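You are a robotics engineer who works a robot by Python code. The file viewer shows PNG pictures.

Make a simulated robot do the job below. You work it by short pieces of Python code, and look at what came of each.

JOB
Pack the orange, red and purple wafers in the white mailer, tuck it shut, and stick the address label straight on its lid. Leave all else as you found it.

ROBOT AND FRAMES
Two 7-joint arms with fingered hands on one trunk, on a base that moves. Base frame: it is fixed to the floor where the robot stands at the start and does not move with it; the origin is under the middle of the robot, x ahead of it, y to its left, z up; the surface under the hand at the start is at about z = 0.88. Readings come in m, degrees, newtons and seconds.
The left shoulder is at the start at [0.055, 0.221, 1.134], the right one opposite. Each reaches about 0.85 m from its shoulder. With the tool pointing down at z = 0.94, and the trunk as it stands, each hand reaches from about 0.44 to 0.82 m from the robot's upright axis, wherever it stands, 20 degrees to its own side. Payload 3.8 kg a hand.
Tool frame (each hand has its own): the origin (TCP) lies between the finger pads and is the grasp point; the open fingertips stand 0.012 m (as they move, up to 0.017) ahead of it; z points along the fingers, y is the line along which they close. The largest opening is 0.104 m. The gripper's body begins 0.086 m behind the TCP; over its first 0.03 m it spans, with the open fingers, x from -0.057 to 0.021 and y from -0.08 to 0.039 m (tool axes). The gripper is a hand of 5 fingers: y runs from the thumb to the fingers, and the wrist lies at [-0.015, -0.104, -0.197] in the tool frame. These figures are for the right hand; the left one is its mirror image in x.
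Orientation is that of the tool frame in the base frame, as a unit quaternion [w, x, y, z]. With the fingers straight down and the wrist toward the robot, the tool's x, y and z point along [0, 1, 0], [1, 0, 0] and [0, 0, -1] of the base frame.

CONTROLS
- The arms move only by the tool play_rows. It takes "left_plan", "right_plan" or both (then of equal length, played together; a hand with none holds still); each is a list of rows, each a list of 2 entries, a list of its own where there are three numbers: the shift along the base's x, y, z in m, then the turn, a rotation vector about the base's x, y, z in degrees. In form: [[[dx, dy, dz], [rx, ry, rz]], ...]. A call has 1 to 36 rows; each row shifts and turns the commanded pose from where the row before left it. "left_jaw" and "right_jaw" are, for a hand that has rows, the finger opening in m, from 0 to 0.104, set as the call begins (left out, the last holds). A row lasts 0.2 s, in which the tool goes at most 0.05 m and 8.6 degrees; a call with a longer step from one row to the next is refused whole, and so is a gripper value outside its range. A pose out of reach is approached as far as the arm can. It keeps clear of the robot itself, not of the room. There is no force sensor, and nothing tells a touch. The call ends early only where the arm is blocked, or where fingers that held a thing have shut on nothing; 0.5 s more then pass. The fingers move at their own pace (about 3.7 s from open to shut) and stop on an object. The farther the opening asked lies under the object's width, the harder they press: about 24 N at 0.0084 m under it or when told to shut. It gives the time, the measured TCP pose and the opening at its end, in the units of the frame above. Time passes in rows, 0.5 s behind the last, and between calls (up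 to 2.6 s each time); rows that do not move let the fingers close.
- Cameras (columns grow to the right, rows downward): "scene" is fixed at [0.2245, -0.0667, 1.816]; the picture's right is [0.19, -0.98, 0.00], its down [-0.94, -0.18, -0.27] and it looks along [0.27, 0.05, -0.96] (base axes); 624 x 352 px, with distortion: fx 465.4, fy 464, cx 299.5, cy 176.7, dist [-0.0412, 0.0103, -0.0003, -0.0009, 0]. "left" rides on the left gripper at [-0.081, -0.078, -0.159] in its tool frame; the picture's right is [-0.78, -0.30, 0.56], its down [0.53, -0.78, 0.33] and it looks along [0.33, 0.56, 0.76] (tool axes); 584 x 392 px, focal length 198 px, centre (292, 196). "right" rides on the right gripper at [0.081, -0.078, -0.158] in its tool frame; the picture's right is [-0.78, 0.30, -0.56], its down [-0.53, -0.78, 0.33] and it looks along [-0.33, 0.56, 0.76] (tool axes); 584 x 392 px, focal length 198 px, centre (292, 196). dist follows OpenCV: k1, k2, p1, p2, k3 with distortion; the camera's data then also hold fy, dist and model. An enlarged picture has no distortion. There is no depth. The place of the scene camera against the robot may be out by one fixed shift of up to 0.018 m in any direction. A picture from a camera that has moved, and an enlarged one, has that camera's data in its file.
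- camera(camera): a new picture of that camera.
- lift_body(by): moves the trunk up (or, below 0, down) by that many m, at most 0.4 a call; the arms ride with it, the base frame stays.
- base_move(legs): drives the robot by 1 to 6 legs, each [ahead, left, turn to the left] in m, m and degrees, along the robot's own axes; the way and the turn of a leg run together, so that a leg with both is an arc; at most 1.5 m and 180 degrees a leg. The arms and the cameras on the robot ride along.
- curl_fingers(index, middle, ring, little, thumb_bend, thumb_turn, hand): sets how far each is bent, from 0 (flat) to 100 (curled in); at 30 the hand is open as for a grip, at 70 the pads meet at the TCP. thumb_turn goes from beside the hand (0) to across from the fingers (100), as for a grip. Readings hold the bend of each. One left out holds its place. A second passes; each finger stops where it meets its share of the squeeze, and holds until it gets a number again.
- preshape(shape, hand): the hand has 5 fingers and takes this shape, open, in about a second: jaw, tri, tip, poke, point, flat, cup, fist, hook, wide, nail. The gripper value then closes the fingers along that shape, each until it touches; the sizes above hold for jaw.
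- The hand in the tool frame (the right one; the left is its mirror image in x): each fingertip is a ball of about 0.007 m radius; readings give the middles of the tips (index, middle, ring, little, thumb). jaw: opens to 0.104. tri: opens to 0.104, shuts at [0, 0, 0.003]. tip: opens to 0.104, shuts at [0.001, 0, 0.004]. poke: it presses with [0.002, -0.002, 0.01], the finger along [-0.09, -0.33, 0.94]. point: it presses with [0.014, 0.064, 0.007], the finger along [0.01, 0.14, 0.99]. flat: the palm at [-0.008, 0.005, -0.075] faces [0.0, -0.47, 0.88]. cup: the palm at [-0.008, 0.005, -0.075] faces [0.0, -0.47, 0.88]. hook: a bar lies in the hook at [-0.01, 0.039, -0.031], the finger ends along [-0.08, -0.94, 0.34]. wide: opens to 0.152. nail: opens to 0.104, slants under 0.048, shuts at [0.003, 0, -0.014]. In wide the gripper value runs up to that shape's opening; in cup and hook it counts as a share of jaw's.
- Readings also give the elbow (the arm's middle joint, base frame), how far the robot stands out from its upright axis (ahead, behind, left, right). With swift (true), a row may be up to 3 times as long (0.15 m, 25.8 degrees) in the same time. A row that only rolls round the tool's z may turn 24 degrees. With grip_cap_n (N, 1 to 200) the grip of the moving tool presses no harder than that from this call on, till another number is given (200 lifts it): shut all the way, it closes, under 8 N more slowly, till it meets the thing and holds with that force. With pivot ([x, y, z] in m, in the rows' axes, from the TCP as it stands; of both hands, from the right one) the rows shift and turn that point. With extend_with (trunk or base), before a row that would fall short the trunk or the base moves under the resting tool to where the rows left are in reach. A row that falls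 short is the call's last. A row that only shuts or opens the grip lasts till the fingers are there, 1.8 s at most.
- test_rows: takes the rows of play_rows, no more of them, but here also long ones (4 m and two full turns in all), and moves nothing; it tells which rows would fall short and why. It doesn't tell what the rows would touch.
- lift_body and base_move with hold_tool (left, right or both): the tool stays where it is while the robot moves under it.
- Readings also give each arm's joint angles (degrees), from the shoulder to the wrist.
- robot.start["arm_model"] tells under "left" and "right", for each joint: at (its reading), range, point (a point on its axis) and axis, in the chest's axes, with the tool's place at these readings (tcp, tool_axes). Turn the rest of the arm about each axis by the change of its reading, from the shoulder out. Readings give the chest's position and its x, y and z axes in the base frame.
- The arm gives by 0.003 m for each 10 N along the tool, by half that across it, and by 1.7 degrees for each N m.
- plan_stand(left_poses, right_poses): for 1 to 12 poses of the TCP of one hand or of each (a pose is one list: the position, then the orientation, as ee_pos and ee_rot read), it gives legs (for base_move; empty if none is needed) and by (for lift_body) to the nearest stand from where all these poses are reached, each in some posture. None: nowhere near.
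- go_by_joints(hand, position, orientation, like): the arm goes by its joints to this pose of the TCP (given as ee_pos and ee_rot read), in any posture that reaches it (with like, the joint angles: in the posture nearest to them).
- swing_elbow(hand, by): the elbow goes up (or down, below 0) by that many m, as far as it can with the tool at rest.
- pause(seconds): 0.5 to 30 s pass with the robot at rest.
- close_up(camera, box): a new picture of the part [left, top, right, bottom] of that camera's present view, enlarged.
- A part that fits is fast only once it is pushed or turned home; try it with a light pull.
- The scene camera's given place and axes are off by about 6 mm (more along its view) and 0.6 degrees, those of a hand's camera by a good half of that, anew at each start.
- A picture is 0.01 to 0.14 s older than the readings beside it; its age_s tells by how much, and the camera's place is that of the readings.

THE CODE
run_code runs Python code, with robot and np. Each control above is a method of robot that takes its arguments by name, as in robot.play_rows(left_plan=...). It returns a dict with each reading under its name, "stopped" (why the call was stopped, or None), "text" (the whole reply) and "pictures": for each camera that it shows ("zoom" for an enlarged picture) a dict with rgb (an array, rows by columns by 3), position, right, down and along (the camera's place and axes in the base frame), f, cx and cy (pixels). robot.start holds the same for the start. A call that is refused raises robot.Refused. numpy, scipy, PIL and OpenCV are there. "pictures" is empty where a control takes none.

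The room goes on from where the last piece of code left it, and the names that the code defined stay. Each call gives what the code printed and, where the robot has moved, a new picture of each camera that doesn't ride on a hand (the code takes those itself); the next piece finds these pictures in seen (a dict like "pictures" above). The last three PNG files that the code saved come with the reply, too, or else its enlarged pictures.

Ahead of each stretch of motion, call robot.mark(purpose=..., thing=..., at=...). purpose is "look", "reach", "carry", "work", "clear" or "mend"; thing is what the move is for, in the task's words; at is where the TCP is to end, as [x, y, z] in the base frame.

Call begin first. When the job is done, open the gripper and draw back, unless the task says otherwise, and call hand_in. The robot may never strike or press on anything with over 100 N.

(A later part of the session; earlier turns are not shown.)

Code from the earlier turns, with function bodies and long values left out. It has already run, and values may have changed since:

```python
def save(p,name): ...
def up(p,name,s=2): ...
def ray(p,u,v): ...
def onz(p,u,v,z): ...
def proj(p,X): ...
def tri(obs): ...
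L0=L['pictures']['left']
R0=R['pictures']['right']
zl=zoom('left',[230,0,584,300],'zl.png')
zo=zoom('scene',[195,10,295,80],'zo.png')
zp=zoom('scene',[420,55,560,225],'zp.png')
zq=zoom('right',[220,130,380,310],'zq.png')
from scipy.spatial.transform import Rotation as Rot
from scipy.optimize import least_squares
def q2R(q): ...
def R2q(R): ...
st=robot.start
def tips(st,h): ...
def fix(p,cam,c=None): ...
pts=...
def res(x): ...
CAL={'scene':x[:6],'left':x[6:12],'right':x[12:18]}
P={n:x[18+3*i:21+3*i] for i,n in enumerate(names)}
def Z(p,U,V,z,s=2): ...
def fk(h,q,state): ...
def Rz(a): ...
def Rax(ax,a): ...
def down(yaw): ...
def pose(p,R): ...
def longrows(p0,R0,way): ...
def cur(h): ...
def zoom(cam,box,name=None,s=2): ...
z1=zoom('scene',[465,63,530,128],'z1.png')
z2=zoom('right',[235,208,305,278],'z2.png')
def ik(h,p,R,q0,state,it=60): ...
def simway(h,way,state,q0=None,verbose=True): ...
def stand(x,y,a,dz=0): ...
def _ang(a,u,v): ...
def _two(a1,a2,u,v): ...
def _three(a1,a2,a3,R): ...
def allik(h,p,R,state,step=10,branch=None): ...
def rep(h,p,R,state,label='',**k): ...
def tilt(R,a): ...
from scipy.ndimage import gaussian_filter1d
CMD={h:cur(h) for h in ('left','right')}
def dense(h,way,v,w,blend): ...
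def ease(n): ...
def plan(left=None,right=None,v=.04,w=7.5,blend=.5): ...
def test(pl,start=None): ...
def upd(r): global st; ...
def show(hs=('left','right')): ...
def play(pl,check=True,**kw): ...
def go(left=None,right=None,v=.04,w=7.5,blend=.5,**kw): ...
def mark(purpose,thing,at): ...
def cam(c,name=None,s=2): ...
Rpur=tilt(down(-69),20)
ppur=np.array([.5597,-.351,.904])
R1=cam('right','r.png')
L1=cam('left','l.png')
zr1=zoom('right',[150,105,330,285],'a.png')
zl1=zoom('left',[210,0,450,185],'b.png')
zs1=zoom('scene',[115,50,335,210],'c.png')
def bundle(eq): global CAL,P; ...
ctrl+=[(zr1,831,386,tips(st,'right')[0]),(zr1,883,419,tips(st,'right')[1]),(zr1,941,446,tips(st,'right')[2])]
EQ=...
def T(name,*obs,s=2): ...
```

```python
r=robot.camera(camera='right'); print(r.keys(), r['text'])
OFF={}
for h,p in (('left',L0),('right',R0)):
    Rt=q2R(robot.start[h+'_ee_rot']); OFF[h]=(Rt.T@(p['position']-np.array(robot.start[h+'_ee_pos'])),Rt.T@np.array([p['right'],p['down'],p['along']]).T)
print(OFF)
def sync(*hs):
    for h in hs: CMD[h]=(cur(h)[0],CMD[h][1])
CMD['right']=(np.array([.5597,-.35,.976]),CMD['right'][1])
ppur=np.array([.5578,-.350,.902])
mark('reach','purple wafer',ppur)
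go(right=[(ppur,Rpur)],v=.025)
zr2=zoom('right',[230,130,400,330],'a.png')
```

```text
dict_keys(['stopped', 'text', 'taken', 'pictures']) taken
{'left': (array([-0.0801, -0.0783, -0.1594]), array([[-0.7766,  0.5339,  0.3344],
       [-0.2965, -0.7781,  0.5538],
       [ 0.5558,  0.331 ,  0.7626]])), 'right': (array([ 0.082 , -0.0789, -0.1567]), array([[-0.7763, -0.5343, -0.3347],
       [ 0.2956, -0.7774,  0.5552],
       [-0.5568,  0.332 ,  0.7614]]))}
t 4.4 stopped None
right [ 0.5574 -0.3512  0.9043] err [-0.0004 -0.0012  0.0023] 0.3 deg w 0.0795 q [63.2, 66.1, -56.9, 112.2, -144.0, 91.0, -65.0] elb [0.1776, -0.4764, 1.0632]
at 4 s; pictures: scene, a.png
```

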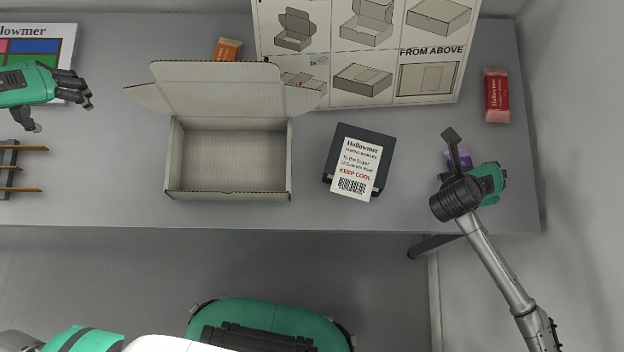

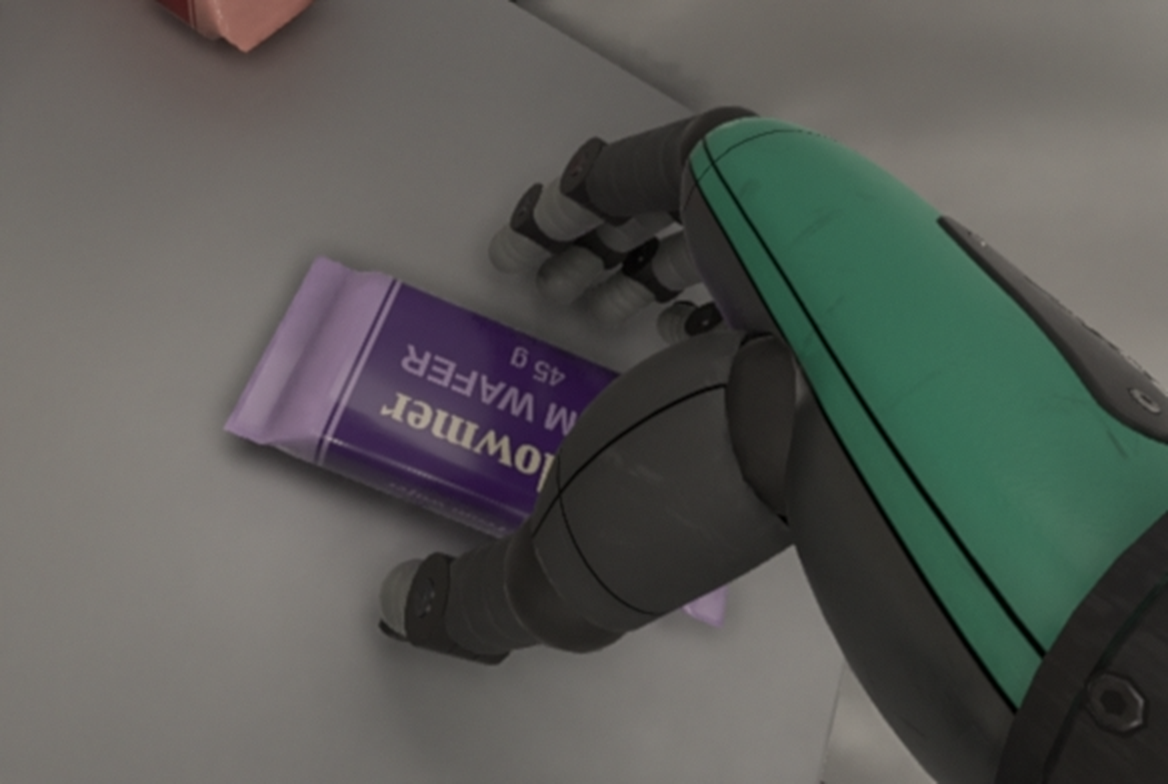

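```python
CMD['right']=(CMD['right'][0]+[0,-.001,.003],CMD['right'][1])
ppur=np.array([.5578,-.3505,.901])
pl={'right':[(ppur,Rpur)]*4}
play(pl,right_jaw=.038,grip_cap_n=9)
print(st['right_fingertips'],st['right_bend'])
zr2=zoom('right',[230,130,400,330],'a.png')
ang=9.8
U=Rz(ang)@[1,0,0]; V=Rz(ang)@[0,1,0]; Zv=np.array([0,0,1.])
BC=np.mean([P[k] for k in ('FR','FL','BR','BL')],axis=0); BC[2]=0
def bx(u,v,z): return BC+u*U+v*V+z*Zv
def tobx(X): d=np.array(X)-BC; return np.array([d@U,d@V,d[2]])
for k in ('FR','FL','BR','BL','lidTR','lidTL','wingR','wingL'): print(k,tobx(P[k]))
print('inner',[tobx(Z(zs1,*a,.955)) for a in [(382,611),(892,618),(408,292),(896,299)]])
```

```text
t 5.7 stopped None
right [ 0.5569 -0.3507  0.9005] err [-0.0009 -0.0002 -0.0005] 0.3 deg w 0.0443 q [62.9, 65.9, -57.2, 112.0, -144.3, 90.7, -64.7] elb [0.1764, -0.4795, 1.0614]
[[0.0061, 0.0278, 0.0036], [-0.011, 0.028, 0.0041], [-0.0279, 0.0273, -0.0001], [-0.043, 0.0256, -0.0132], [0.0008, -0.0319, 0.0027]] [54.0, 54.0, 55.0, 57.0, 53.0, 100.0]
FR [-0.0769 -0.1189  0.9551]
FL [-0.0771  0.1193  0.9553]
BR [ 0.0773 -0.12    0.9549]
BL [0.0766 0.1196 0.9551]
lidTR [ 0.0768 -0.1064  1.1049]
lidTL [0.0768 0.108  1.1045]
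wingR [ 0.0775 -0.1697  1.0751]
wingL [0.0762 0.1721 1.0758]
inner [array([-0.0746,  0.1102,  0.955 ]), array([-0.0735, -0.1119,  0.955 ]), array([0.0752, 0.1125, 0.955 ]), array([ 0.0761, -0.1098,  0.955 ])]
at 6 s; pictures: scene, a.png
```

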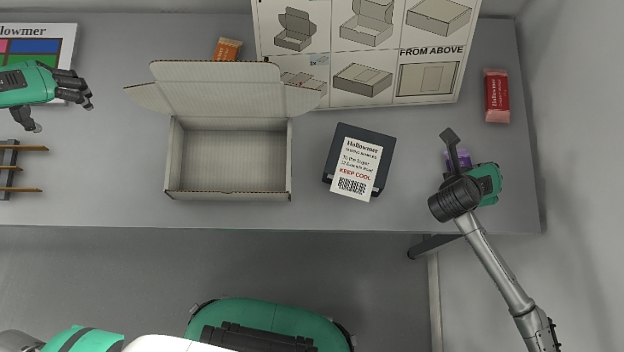

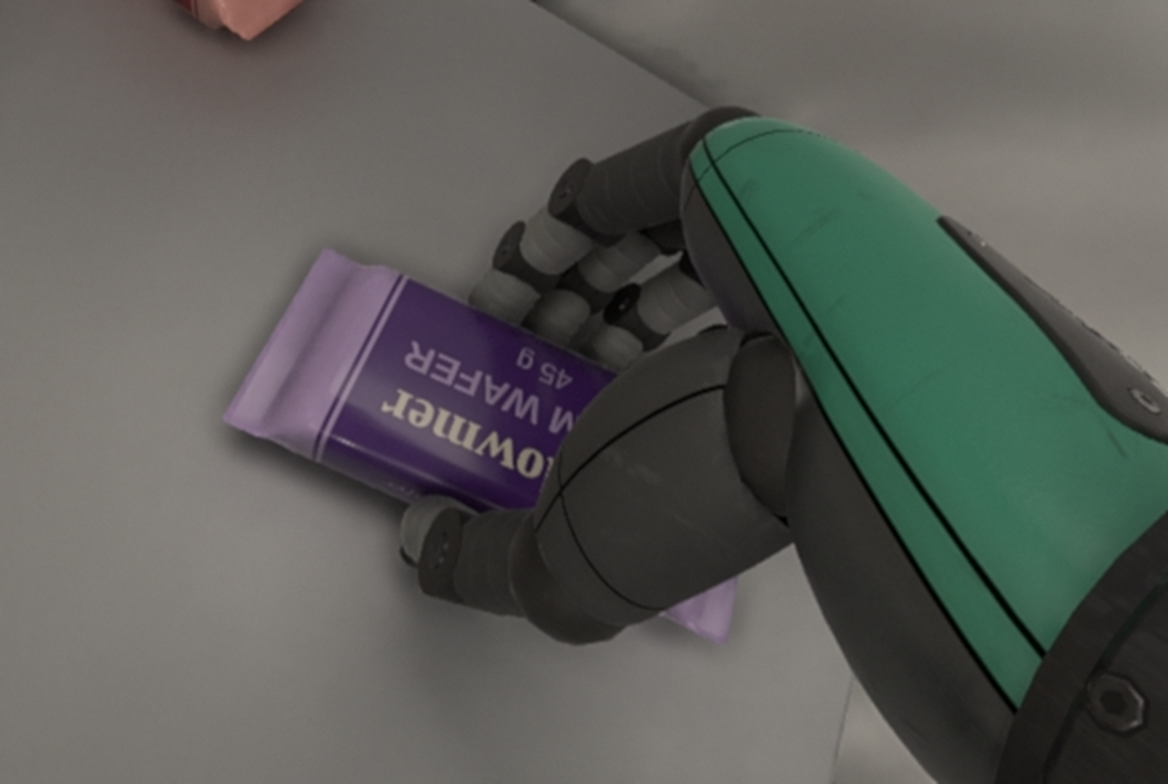

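```python
cs=[Z(zr2,*a,.8945) for a in [(222,422),(326,249),(726,643)]]; print(cs, np.degrees(np.arctan2(*(cs[0]-cs[2])[1::-1])))
Rpp=tilt(down(ang-90),20)
mark('carry','purple wafer',bx(.013,-.038,.905))
go(right=[(ppur+[-.005,.01,.11],Rpur),(bx(-.005,-.2,1.015),tilt(down(-76),20)),(bx(.006,-.038,1.005),Rpp),(bx(.008,-.038,.985),Rpp)])
R2=cam('right','r.png'); L2=zoom('left',[210,0,450,185],'b.png')
```

```text
[array([ 0.6007, -0.3044,  0.8945]), array([ 0.6172, -0.3537,  0.8945]), array([ 0.4804, -0.346 ,  0.8945])] 19.104981867747714
t 9.4 stopped None
right [0.5057 0.0812 0.9849] err [ 0.0008  0.0011 -0.0001] 0.2 deg w 0.0429 q [113.7, -8.9, -100.0, 75.2, -101.8, 112.3, -15.4] elb [0.3316, -0.1445, 1.2006]
at 9 s; pictures: scene, r.png, b.png
```

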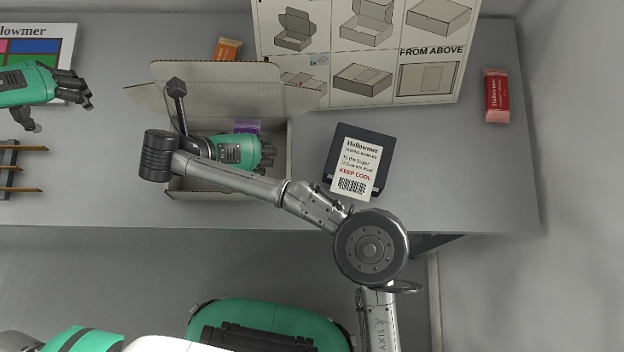

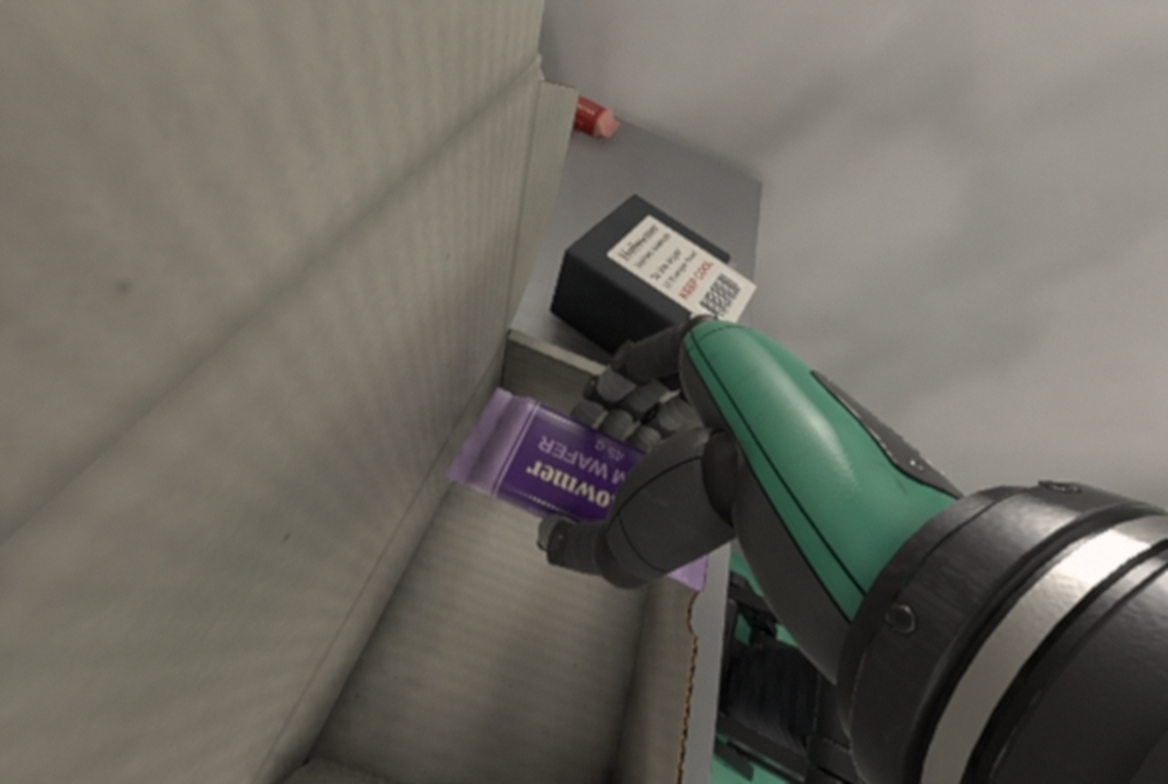

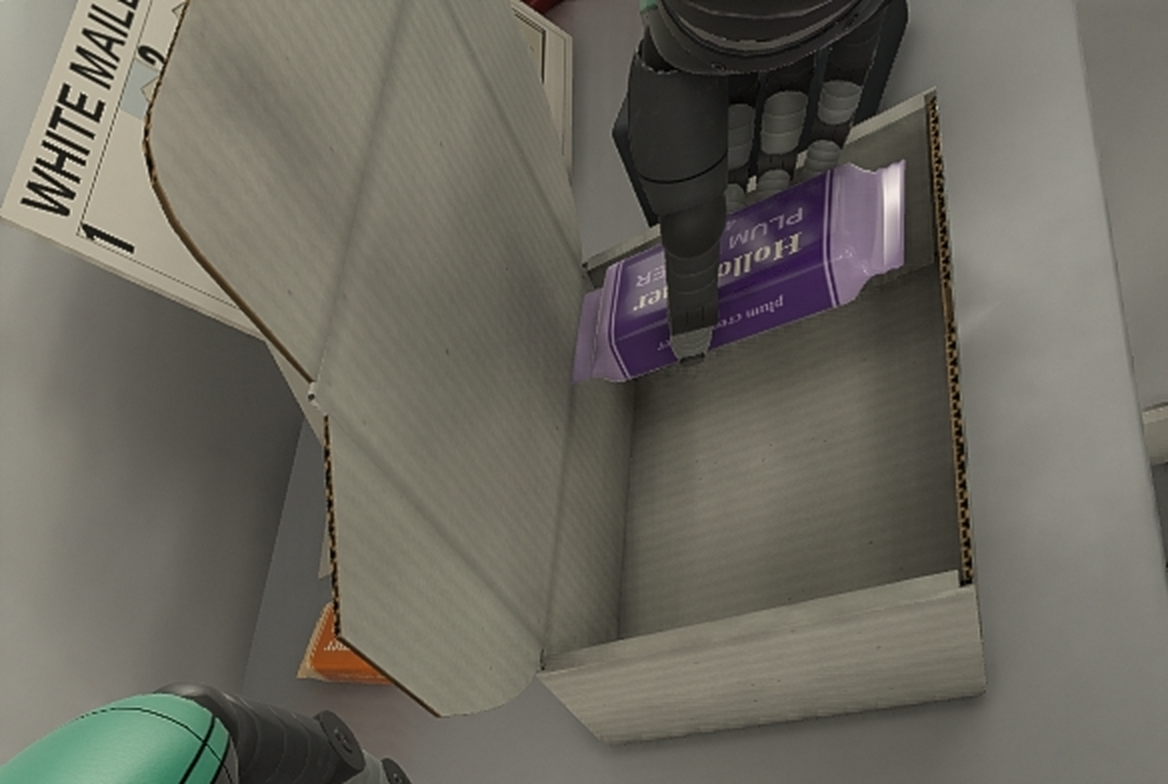

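```python
for a,b in (((447,478),(573,382)),((498,388),(584,291)),((700,592),(903,265))):
    print(tobx(T('c',(R2,*a),(L2,*b))))
print(tobx(Z(R2,512,331,.955)), tobx(Z(R2,692,625,.955)),tobx(Z(R2,682,780,.955)))
```

```text
c [0.5536 0.1202 0.9814] [0.0004 0.0004]
[ 0.0628 -0.0068  0.9814]
c [0.5611 0.0695 0.9826] [0.0004 0.0004]
[ 0.0617 -0.058   0.9826]
c [0.4292 0.1034 0.9785] [0.0004 0.0004]
[-0.0626 -0.0022  0.9785]
[ 0.0764 -0.1166  0.955 ] [-0.0721  0.0083  0.955 ] [-0.0766  0.065   0.955 ]
at 9 s; pictures: none, as the robot has not moved
```

```python
Rpp=tilt(down(ang-88.5),20)
go(right=[(bx(.014,-.040,.945),Rpp),(bx(.015,-.040,.905),Rpp)],v=.025)
mark('clear','purple wafer',bx(.008,-.04,1.0))
play({'right':[CMD['right']]*2},right_jaw=.066)
R2=cam('right','r.png'); L2=zoom('left',[210,0,450,185],'b.png')
```

```text
t 10.8 stopped None
right [0.5123 0.0797 0.9045] err [ 0.0002  0.0004 -0.0005] 0.1 deg w 0.0418 q [99.8, -8.2, -99.6, 74.3, -115.6, 110.8, -15.5] elb [0.3404, -0.1534, 1.1345]
t 12.1 stopped None
right [0.5123 0.0798 0.9049] err [ 0.0002  0.0005 -0.0001] 0.1 deg w 0.0678 q [99.9, -8.2, -99.6, 74.4, -115.6, 110.9, -15.4] elb [0.34, -0.1497, 1.1326]
at 12 s; pictures: scene, r.png, b.png
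```

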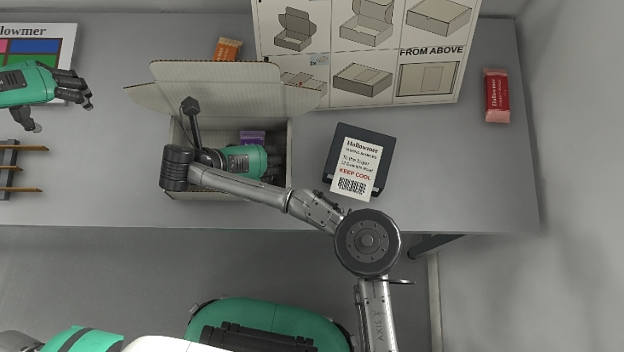

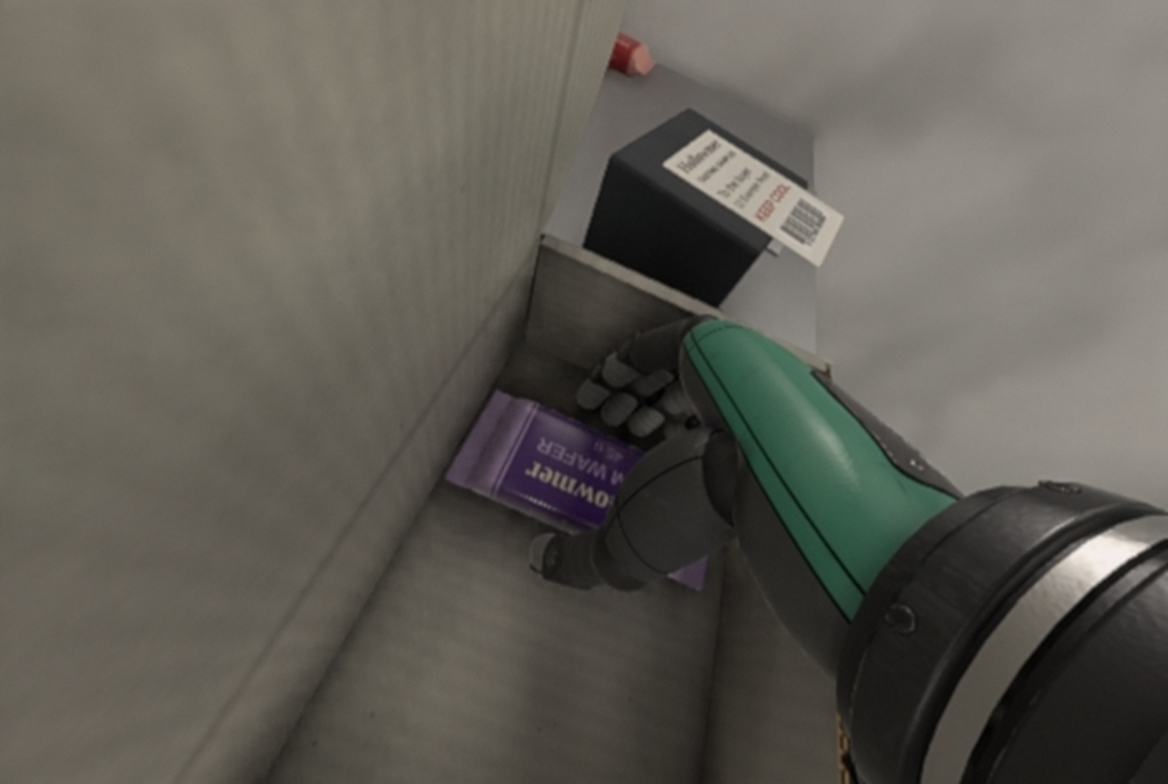

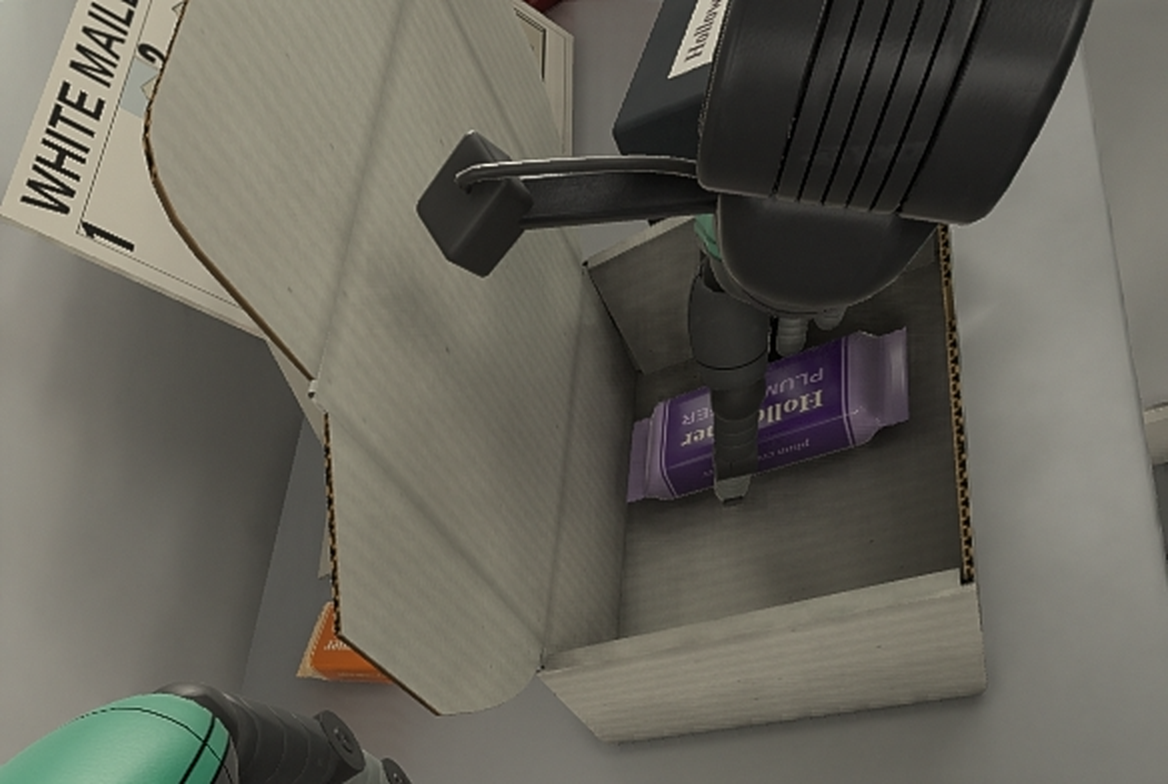

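```python
rc=np.mean([P[k] for k in ('redTL','redTR','redBL','redBR')],axis=0); d=P['redTL']+P['redTR']-P['redBL']-P['redBR']; rh=np.degrees(np.arctan2(d[1],d[0])); print(rc,rh)
Rred=tilt(down(rh-90),18); pred=np.r_[rc[:2]+[.004,.001],.901]
pl=plan(right=[(bx(.011,-.038,1.02),Rpp),(bx(0,-.2,1.02),Rpp),([.58,-.40,1.02],Rred)])
mark('reach','red wafer',pred)
play(pl)
mark('reach','orange wafer',[.70,.19,.9])
r=robot.base_move(legs=[[.15,.04,0]]); upd(r); print(r['text'])
for h in CMD: CMD[h]=cur(h)
R2=cam('right','r.png'); L2=cam('left','l.png')
```

```text
[ 0.7484 -0.407   0.8943] 6.731153330035702
t 16.1 stopped None
right [ 0.5809 -0.3989  1.0208] err [0.0009 0.0011 0.0008] 0.3 deg w 0.0677 q [134.9, 59.0, -124.3, 97.9, -113.1, 88.9, -55.7] elb [0.204, -0.459, 1.2217]
time: 18.1
left_ee_pos: [0.6233, 0.4325, 1.0708]
left_ee_rot: [0.0, 0.94, 0.342, 0.0]
left_width: 0.0796
left_shape: jaw
left_bend: [40.0, 40.0, 40.0, 43.0, 39.0, 99.0]
left_fingertips: [[-0.0062, 0.0461, 0.0041], [0.0111, 0.0458, 0.0038], [0.0273, 0.0468, -0.0001], [0.0426, 0.044, -0.0138], [-0.0001, -0.0468, 0.0029]]
left_joint angles: [56.8, 76.6, -18.2, 94.9, 105.0, -90.8, -33.1]
left_elbow: [0.286, 0.5431, 1.1011]
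right_ee_pos: [0.7346, -0.3573, 1.0195]
right_ee_rot: [-0.011, 0.986, 0.057, 0.156]
right_width: 0.0677
right_shape: jaw
right_bend: [45.0, 45.0, 45.0, 47.0, 43.0, 99.0]
right_fingertips: [[0.0061, 0.0403, 0.0042], [-0.0106, 0.0392, 0.0037], [-0.0264, 0.0417, 0.0001], [-0.0417, 0.0398, -0.0125], [-0.0002, -0.0413, 0.0038]]
right_joint angles: [134.8, 58.9, -124.4, 97.9, -113.1, 88.9, -55.5]
right_elbow: [0.3605, -0.4176, 1.2211]
trunk travel left (down, up): [-0.213, 0.243]
robot x, y, heading: [0.1557, 0.039, 0.4]
stands out: [0.601, 0.348, 0.566, 0.535]
chest position: [0.1682, 0.0399, 1.1405]
chest axes: [[0.988, 0.0015, -0.1543], [-0.0015, 1.0, 0.0002], [0.1543, 0.0001, 0.988]]
at 18 s; pictures: scene, r.png, l.png
```

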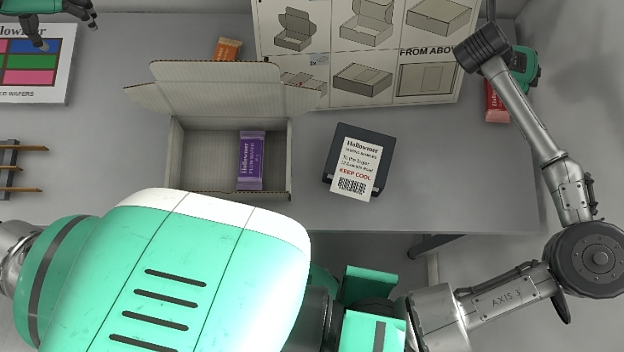

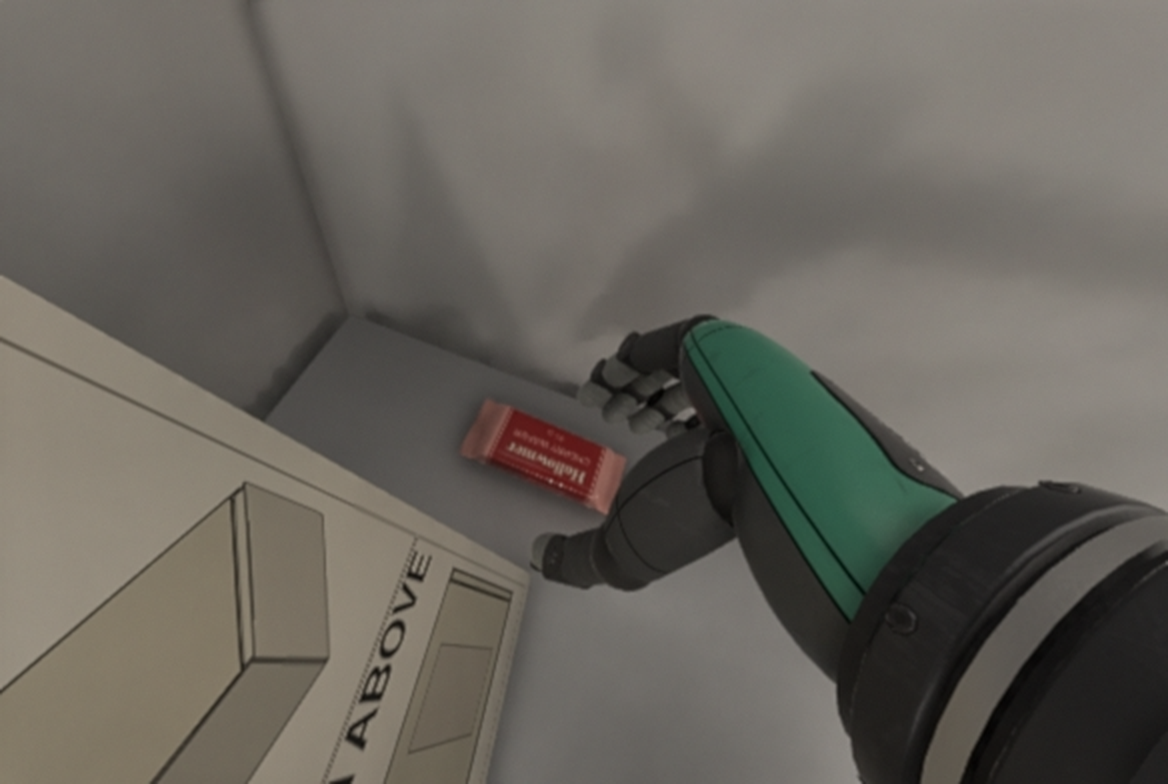

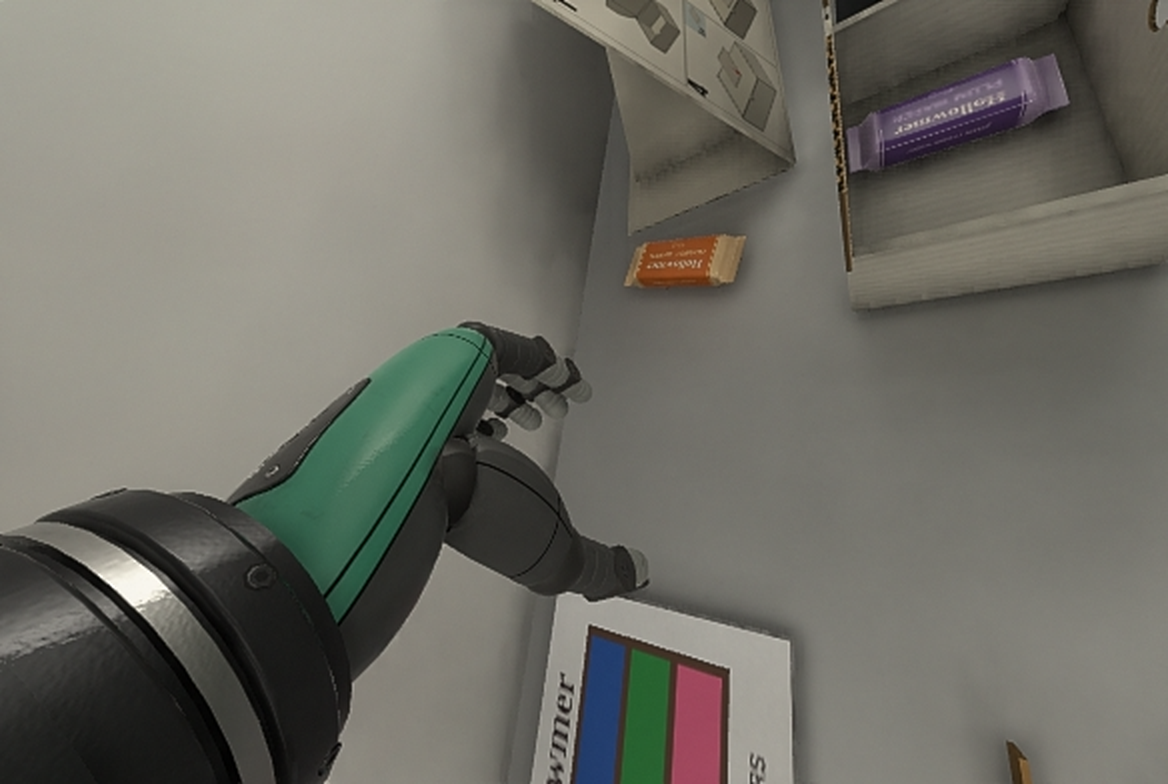

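```python
oc=[Z(L2,*a,.8945) for a in [(624,286),(636,243),(746,235),(734,282)]]; print(oc)
print([Z(R2,*a,.8945) for a in [(460,451),(487,399),(627,459),(607,516)]])
print('card',Z(L2,795,162,.883),Z(L2,629,236,.883))
occ=np.mean(oc,axis=0); d=oc[0]+oc[1]-oc[2]-oc[3]; oh=np.degrees(np.arctan2(d[1],d[0])); print(occ,oh)
Ror=tilt(down(oh-90),4); por=np.r_[occ[:2]-.006*np.array([np.cos(np.radians(oh)),np.sin(np.radians(oh))]),.899]
simway('left',[([.69,.32,1.02],down(-80)),(por+[0,.005,.06],Ror),(por,Ror)],st)
rep('left',por,Ror,st)
print('cam',por+Ror@[-.088,-.089,-.173], tobx(por+Ror@[-.088,-.089,-.173]))
pl=plan(left=[([.69,.36,1.04],down(-75)),(por+[0,.02,.085],Ror),(por+[0,0,.05],Ror)],right=[(pred+[-.003,.003,.05],Rred)])
print(test(pl))
for p,R in pl['left']: print(tobx(p+R@[-.088,-.089,-.173]),tobx(p+R@[0,-.06,0]))
```

```text
[array([0.7707, 0.2139, 0.8945]), array([0.7712, 0.1555, 0.8945]), array([0.6415, 0.1672, 0.8945]), array([0.6431, 0.22  , 0.8945])]
[array([ 0.8095, -0.3757,  0.8945]), array([ 0.8162, -0.425 ,  0.8945]), array([ 0.6881, -0.4405,  0.8945]), array([ 0.6855, -0.3875,  0.8945])]
card [0.6125 0.0773 0.883 ] [0.7939 0.1333 0.883 ]
[0.7066 0.1891 0.8945] -3.9575976653776275
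[0.69 0.32 1.02] q [  71.   49.  -32.   80.   96. -101.  -53.] err 0.000 elb [0.4  0.47 1.06] wr [0.69 0.43 1.22]
[0.701 0.195 0.959] q [ 68.  36. -39.  83.  91. -94. -59.] err 0.000 elb [0.43 0.42 1.03] wr [0.71 0.3  1.16]
[0.701 0.19  0.899] q [ 63.  37. -41.  83.  89. -89. -62.] err 0.000 elb [0.42 0.42 1.01] wr [0.71 0.29 1.1 ]
 [0.701 0.19  0.899] 12 
     [  51.   12.   -7.   83.   56. -112.  -70.] [0.42 0.32 0.94] 
     [ 78.  45. -66.  83. 105. -76. -64.] [0.42 0.45 1.07] 
     [ 124.   39. -135.   83.  155.  -52.  -86.] [0.43 0.43 1.22]
cam [0.6072 0.2852 1.0654] [0.1437 0.1467 1.0654]
every row is in reach
[0.0696 0.3192 1.2412] [0.1609 0.3351 1.0682]
[0.0835 0.3132 1.2353] [0.1758 0.3213 1.0623]
[0.1048 0.3039 1.2267] [0.1974 0.3008 1.0537]
[0.1268 0.2931 1.218 ] [0.2185 0.2791 1.045 ]
[0.1405 0.2751 1.2069] [0.2315 0.2517 1.0345]
[0.1428 0.2488 1.1927] [0.2341 0.2179 1.0218]
[0.1437 0.221  1.1782] [0.2352 0.1829 1.0088]
[0.1452 0.1929 1.1635] [0.2363 0.1476 0.9957]
[0.1459 0.1669 1.1447] [0.2362 0.1162 0.978 ]
[0.1446 0.1524 1.1249] [0.2347 0.1006 0.9584]
[0.1437 0.1467 1.1154] [0.2338 0.0948 0.949 ]
at 18 s; pictures: scene
```

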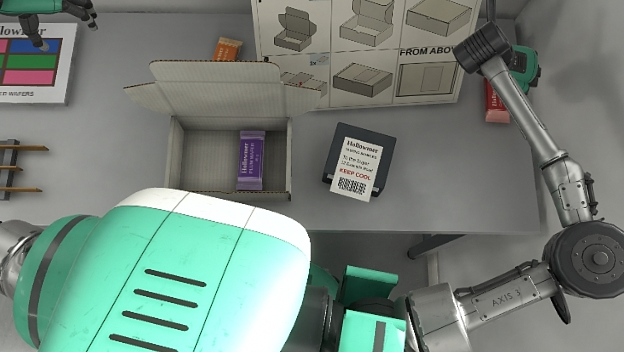

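```python
por=por+[0,.001,0]
mark('reach','orange wafer and red wafer',por)
pl=plan(left=[([.69,.36,1.04],down(-75)),(por+[0,.02,.085],Ror),(por+[0,0,.035],Ror)],right=[(pred+[-.003,.003,.07],Rred),(pred+[0,0,.035],Rred)])
play(pl,left_jaw=.07)
R2=zoom('right',[200,110,400,330],'r.png'); L2=zoom('left',[200,110,440,330],'l.png')
```

```text
t 20.8 stopped None
left [0.7034 0.1888 0.933 ] err [ 0.0028 -0.0017 -0.001 ] 0.5 deg w 0.0725 q [65.7, 36.2, -39.6, 83.4, 89.6, -91.6, -59.3] elb [0.4292, 0.4196, 1.0184]
right [ 0.7537 -0.405   0.9334] err [ 0.0013  0.001  -0.0026] 0.2 deg w 0.0677 q [122.7, 60.9, -124.0, 91.2, -120.0, 78.1, -55.7] elb [0.3668, -0.4239, 1.1888]
at 21 s; pictures: scene, r.png, l.png
```

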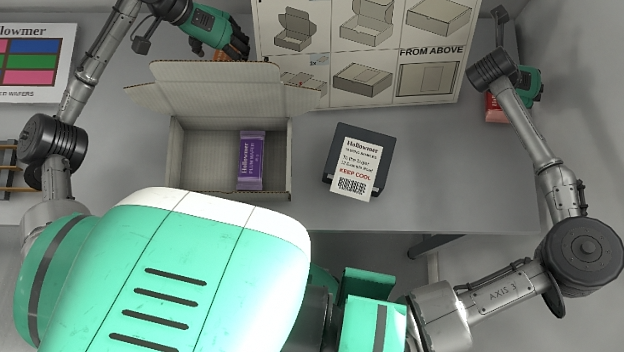

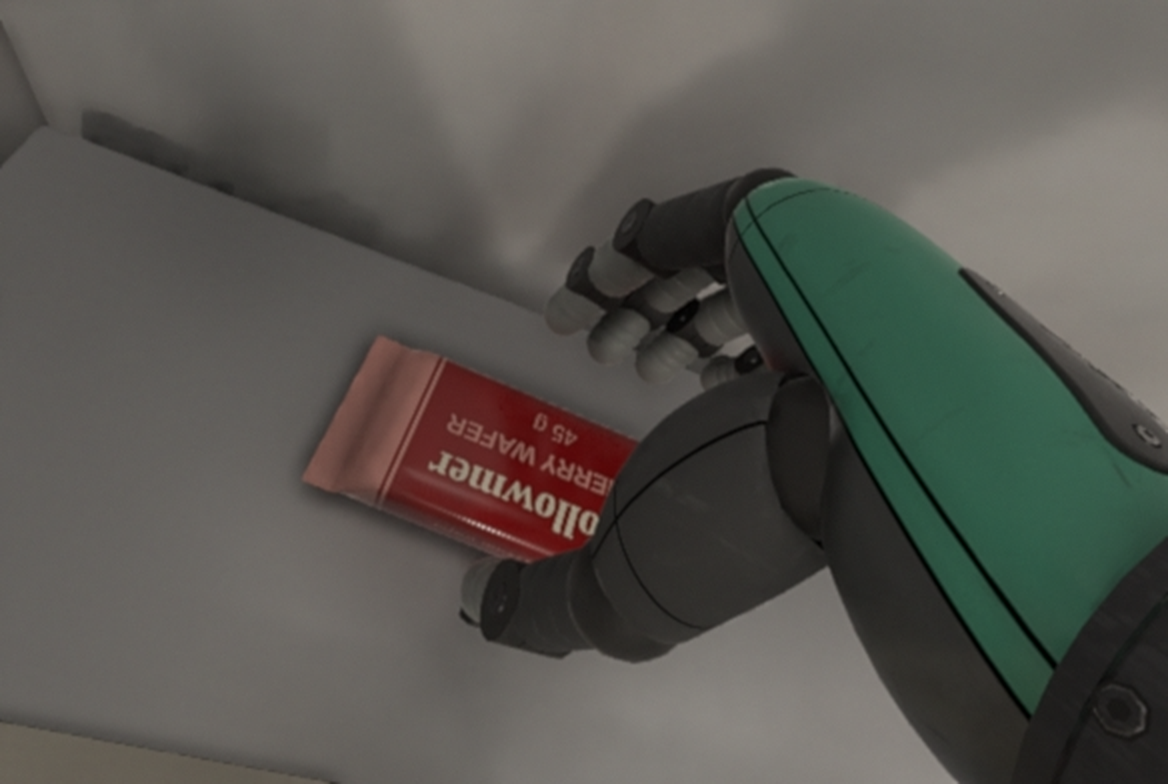

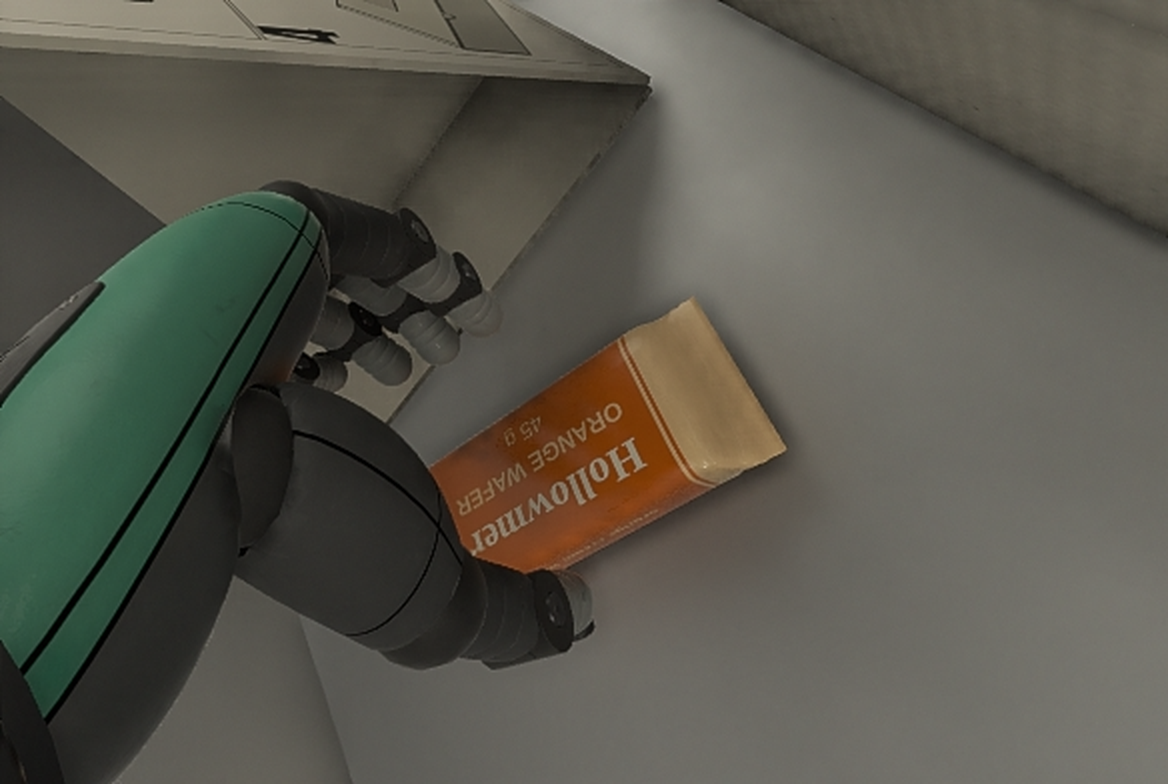

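```python
a=[Z(L2,*a,.8945) for a in [(693,296),(788,448)]]; b=[Z(R2,*a,.8945) for a in [(302,480),(379,336)]]; print(a,b)
def campose(p):
    h=p['cam']; Rt=np.array([p['right'],p['down'],p['along']]).T@OFF[h][1].T; return p['position']-Rt@OFF[h][0],Rt
print(campose(L2)[0]-CMD['left'][0],campose(R2)[0]-CMD['right'][0])
oc2=np.mean(a,axis=0)+.064*(Rz(oh)@[1,0,0]); rc2=np.mean(b,axis=0)-.064*(Rz(rh)@[1,0,0]); print(oc2,occ,rc2,rc)
assert np.linalg.norm(oc2-occ)<.005 and np.linalg.norm(rc2-rc)<.005
por=por+[-.001,.001,0]; pred=pred+[0,-.001,.001]
go(left=[(por,Ror)],right=[(pred,Rred)],v=.02)
play({h:[CMD[h]]*4 for h in CMD},left_jaw=.038,right_jaw=.038,grip_cap_n=9)
print(st['left_fingertips'],st['right_fingertips'])
R2=zoom('right',[200,110,400,330],'r.png'); L2=zoom('left',[200,110,440,330],'l.png')
```

```text
[array([0.6412, 0.1686, 0.8945]), array([0.6434, 0.2202, 0.8945])] [array([ 0.8086, -0.3728,  0.8945]), array([ 0.8147, -0.4242,  0.8945])]
[-0.0008 -0.0005 -0.0015] [0.0002 0.0003 0.0002]
[0.7061 0.19   0.8945] [0.7066 0.1891 0.8945] [ 0.7481 -0.406   0.8945] [ 0.7484 -0.407   0.8943]
t 22.0 stopped None
left [0.6979 0.1915 0.898 ] err [-0.0017 -0.     -0.001 ] 0.4 deg w 0.0725 q [61.9, 37.0, -40.0, 83.9, 88.5, -88.6, -61.7] elb [0.4192, 0.4227, 1.0071]
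right [ 0.7555 -0.4065  0.9023] err [0.0031 0.0005 0.0003] 0.2 deg w 0.0677 q [117.0, 61.1, -121.7, 90.5, -123.0, 76.1, -53.6] elb [0.3706, -0.4228, 1.1684]
t 23.8 stopped None
left [0.6981 0.1915 0.8981] err [-0.0015 -0.     -0.0009] 0.5 deg w 0.0435 q [61.9, 37.0, -40.0, 83.9, 88.5, -88.6, -61.7] elb [0.4192, 0.4227, 1.0071]
right [ 0.7558 -0.4064  0.9024] err [0.0034 0.0006 0.0004] 0.2 deg w 0.0426 q [117.0, 61.1, -121.7, 90.5, -123.0, 76.2, -53.6] elb [0.3706, -0.4228, 1.1684]
[[-0.0062, 0.0271, 0.004], [0.011, 0.0278, 0.0042], [0.0276, 0.0282, 0.0004], [0.0418, 0.0246, -0.0115], [-0.0017, -0.0322, 0.0026]] [[0.0056, 0.0278, 0.0035], [-0.0105, 0.0268, 0.0037], [-0.0283, 0.0257, 0.0006], [-0.0418, 0.0245, -0.0119], [0.001, -0.033, 0.0032]]
at 24 s; pictures: scene, r.png, l.png
```

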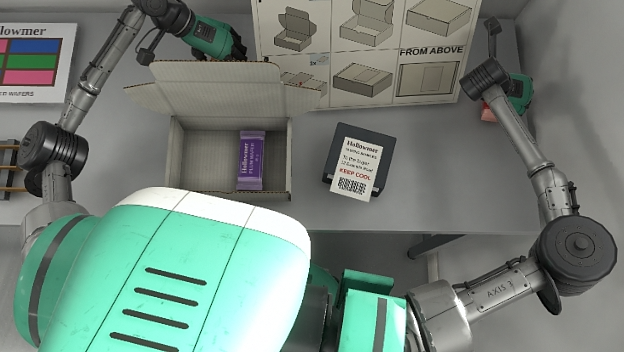

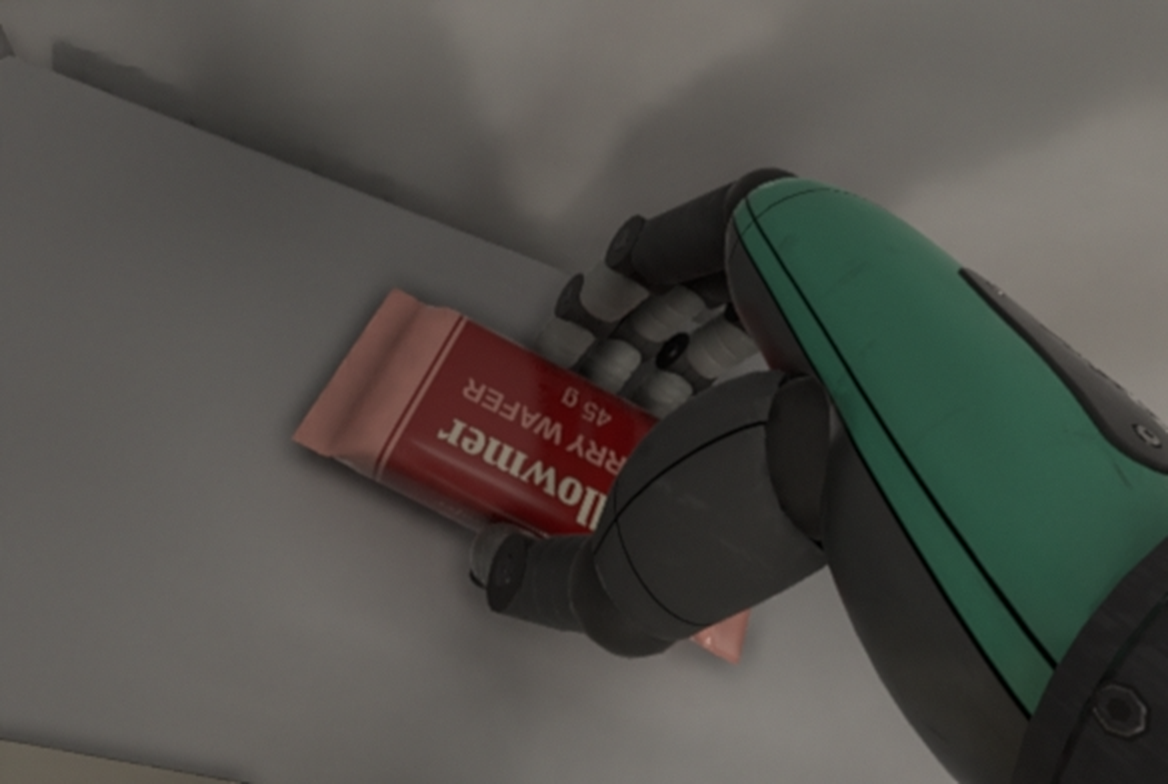

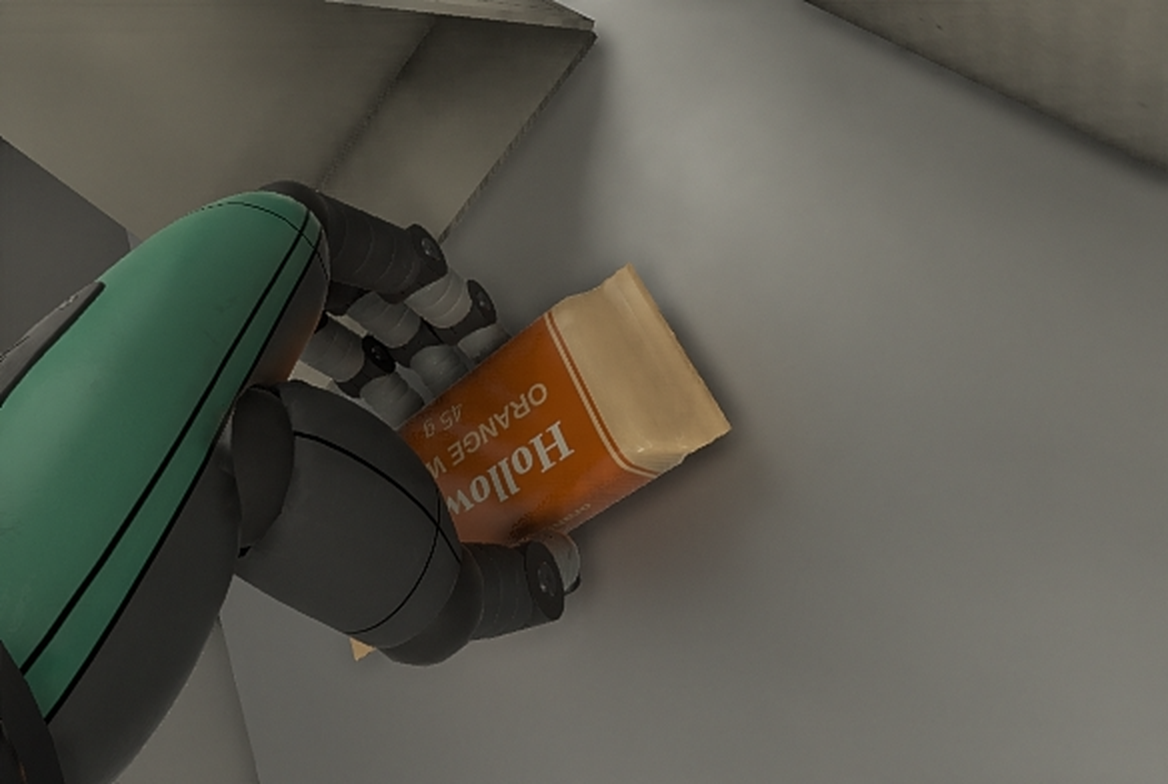

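```python
def axes(y,z):
    z=np.array(z,float); z/=np.linalg.norm(z); y=np.array(y,float); y-=z*(y@z); y/=np.linalg.norm(y); return np.array([np.cross(y,z),y,z]).T
def hd(a,pitch=0): return Rz(ang+a)@[np.cos(np.radians(pitch)),0,-np.sin(np.radians(pitch))]
oc=[Z(L2,*a,.8945) for a in [(628,263),(732,428),(355,661)]]; print(oc,np.degrees(np.arctan2(*(oc[2]-oc[1])[1::-1])))
b=bx(-.53,-.02,0); s=stand(b[0],b[1],ang); print(b)
rep('left',bx(0,.04,.9),down(ang-90),s,'orange place')
rep('right',bx(0,0,.93),tilt(down(ang),18),s,'red place')
rep('right',bx(-.01,0,1.135),down(ang),s,'tuck0')
rep('right',bx(-.07,0,1.06),down(ang),s,'tuck1')
for h,sg in (('right',1),('left',-1)):
    Rw=axes(hd(7*sg,10),hd(97*sg,15))
    rep(h,bx(0,-.17*sg,1.05),Rw,s,h+' wing0'); rep(h,bx(-.065,-.08*sg,1.05),Rw,s,h+' wing1')
rep('right',[.462,-.126,.956],axes(Zv,hd(-15.5,10)),s,'label pick')
rep('right',bx(-.045,-.025,.985),axes(Zv,hd(0,20)),s,'label place')
rep('right',[.462,-.126,.956],axes(-Zv,hd(-15.5,0)),s,'label pick sup')
rep('right',bx(-.045,-.025,.985),axes(-Zv,hd(0,20)),s,'label place sup')
```

```text
[array([0.6427, 0.1712, 0.8945]), array([0.6431, 0.2225, 0.8945]), array([0.7701, 0.2203, 0.8945])] -0.9891054581202128
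[-0.0284  0.0063  0.    ]
orange place [0.484 0.156 0.9  ] 13 
     [  49.   -0.   -9.   86.   46. -112.  -59.] [0.2  0.26 0.93] 
     [ 74.  35. -61.  86.  95. -76. -47.] [0.2  0.42 1.04] 
     [ 124.   30. -132.   86.  155.  -45.  -71.] [0.21 0.4  1.23]
red place [0.491 0.116 0.93 ] 13 
     [  46.    9.  -35.  110. -162.   94. -130.] [ 0.26 -0.2   0.91] 
     [  94.   35.  -88.  110. -128.   67.  -93.] [ 0.34 -0.3   1.11] 
     [ 144.   12. -142.  110. -110.   26.  -62.] [ 0.29 -0.21  1.32]
tuck0 [0.481 0.114 1.135] 10 
     [  99.   13.  -56.   93. -127.  111. -118.] [ 0.36 -0.19  1.15] 
     [ 138.   20. -101.   93.  -89.   79. -107.] [ 0.3  -0.24  1.31] 
     [ 165.    6. -134.   93.  -56.   53. -116.] [ 0.2  -0.19  1.39]
tuck1 [0.422 0.104 1.06 ] 10 
     [  91.   18.  -61.  112. -128.  113. -105.] [ 0.35 -0.22  1.11] 
     [ 137.   24. -105.  112.  -95.   76.  -91.] [ 0.3  -0.25  1.3 ] 
     [ 168.    7. -134.  112.  -66.   46.  -97.] [ 0.19 -0.19  1.4 ]
right wing0 [ 0.519 -0.051  1.05 ] 12 
     [  35.   11.   15.  107. -109.   91. -134.] [ 0.22 -0.24  0.89] 
     [  32.   45.   -6.  107.  -84.   61. -130.] [ 0.21 -0.38  0.95] 
     [ 102.   76.  -98.  107.  -28.   29. -160.] [ 0.21 -0.46  1.13]
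right wing1 [0.44  0.026 1.05 ] 14 
     [  25.    2.    7.  127. -120.   90. -125.] [ 0.17 -0.2   0.86] 
     [  28.   49.  -14.  127.  -97.   50. -111.] [ 0.19 -0.4   0.95] 
     [ 146.   66. -147.  127.   21.    8.  161.] [ 0.21 -0.44  1.21]
left wing0 [0.462 0.284 1.05 ] 12 
     [ 36.  14.  19. 104.  74. -94.  44.] [0.13 0.34 0.9 ] 
     [ 31.  46.  -1. 104. 101. -65.  45.] [0.05 0.46 0.96] 
     [101.  79. -96. 104. 155. -35.  16.] [0.02 0.53 1.13]
left wing1 [0.413 0.184 1.05 ] 13 
     [ 26.   2.  14. 125.  64. -95.  52.] [0.1  0.27 0.86] 
     [ 21.  39.  -0. 125.  85. -63.  61.] [0.03 0.43 0.92] 
     [ 130.   79. -128.  125.  148.  -16.   27.] [0.01 0.53 1.16]
label pick [ 0.462 -0.126  0.956] 5 
     [  4.  51. -44. 130.  91.  76. -78.] [ 0.1  -0.41  0.93] 
     [ 34.  61. -75. 130. 101.  93. -77.] [ 0.18 -0.43  0.98] 
     [  72.   59. -115.  130.  113.  109.  -71.] [ 0.25 -0.41  1.04]
label place [0.45  0.084 0.985] 10 
     [   6.   11.  -46.  125.   96.   46. -109.] [ 0.07 -0.23  0.84] 
     [ 50.  31. -83. 125. 118.  86. -96.] [ 0.26 -0.3   0.94] 
     [  92.   24. -119.  125.  144.  112.  -74.] [ 0.35 -0.25  1.08]
label pick sup [ 0.462 -0.126  0.956] NONE
label place sup [0.45  0.084 0.985] 13 
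     [  69.   18.  -62.  120. -144.  114.   74.] [ 0.33 -0.22  1.  ] 
     [ 127.   21. -110.  120. -106.   73.  102.] [ 0.33 -0.24  1.25] 
     [ 170.  -12. -142.  120.  -66.   25.   97.] [ 0.16 -0.11  1.39]
at 24 s; pictures: none, as the robot has not moved
```

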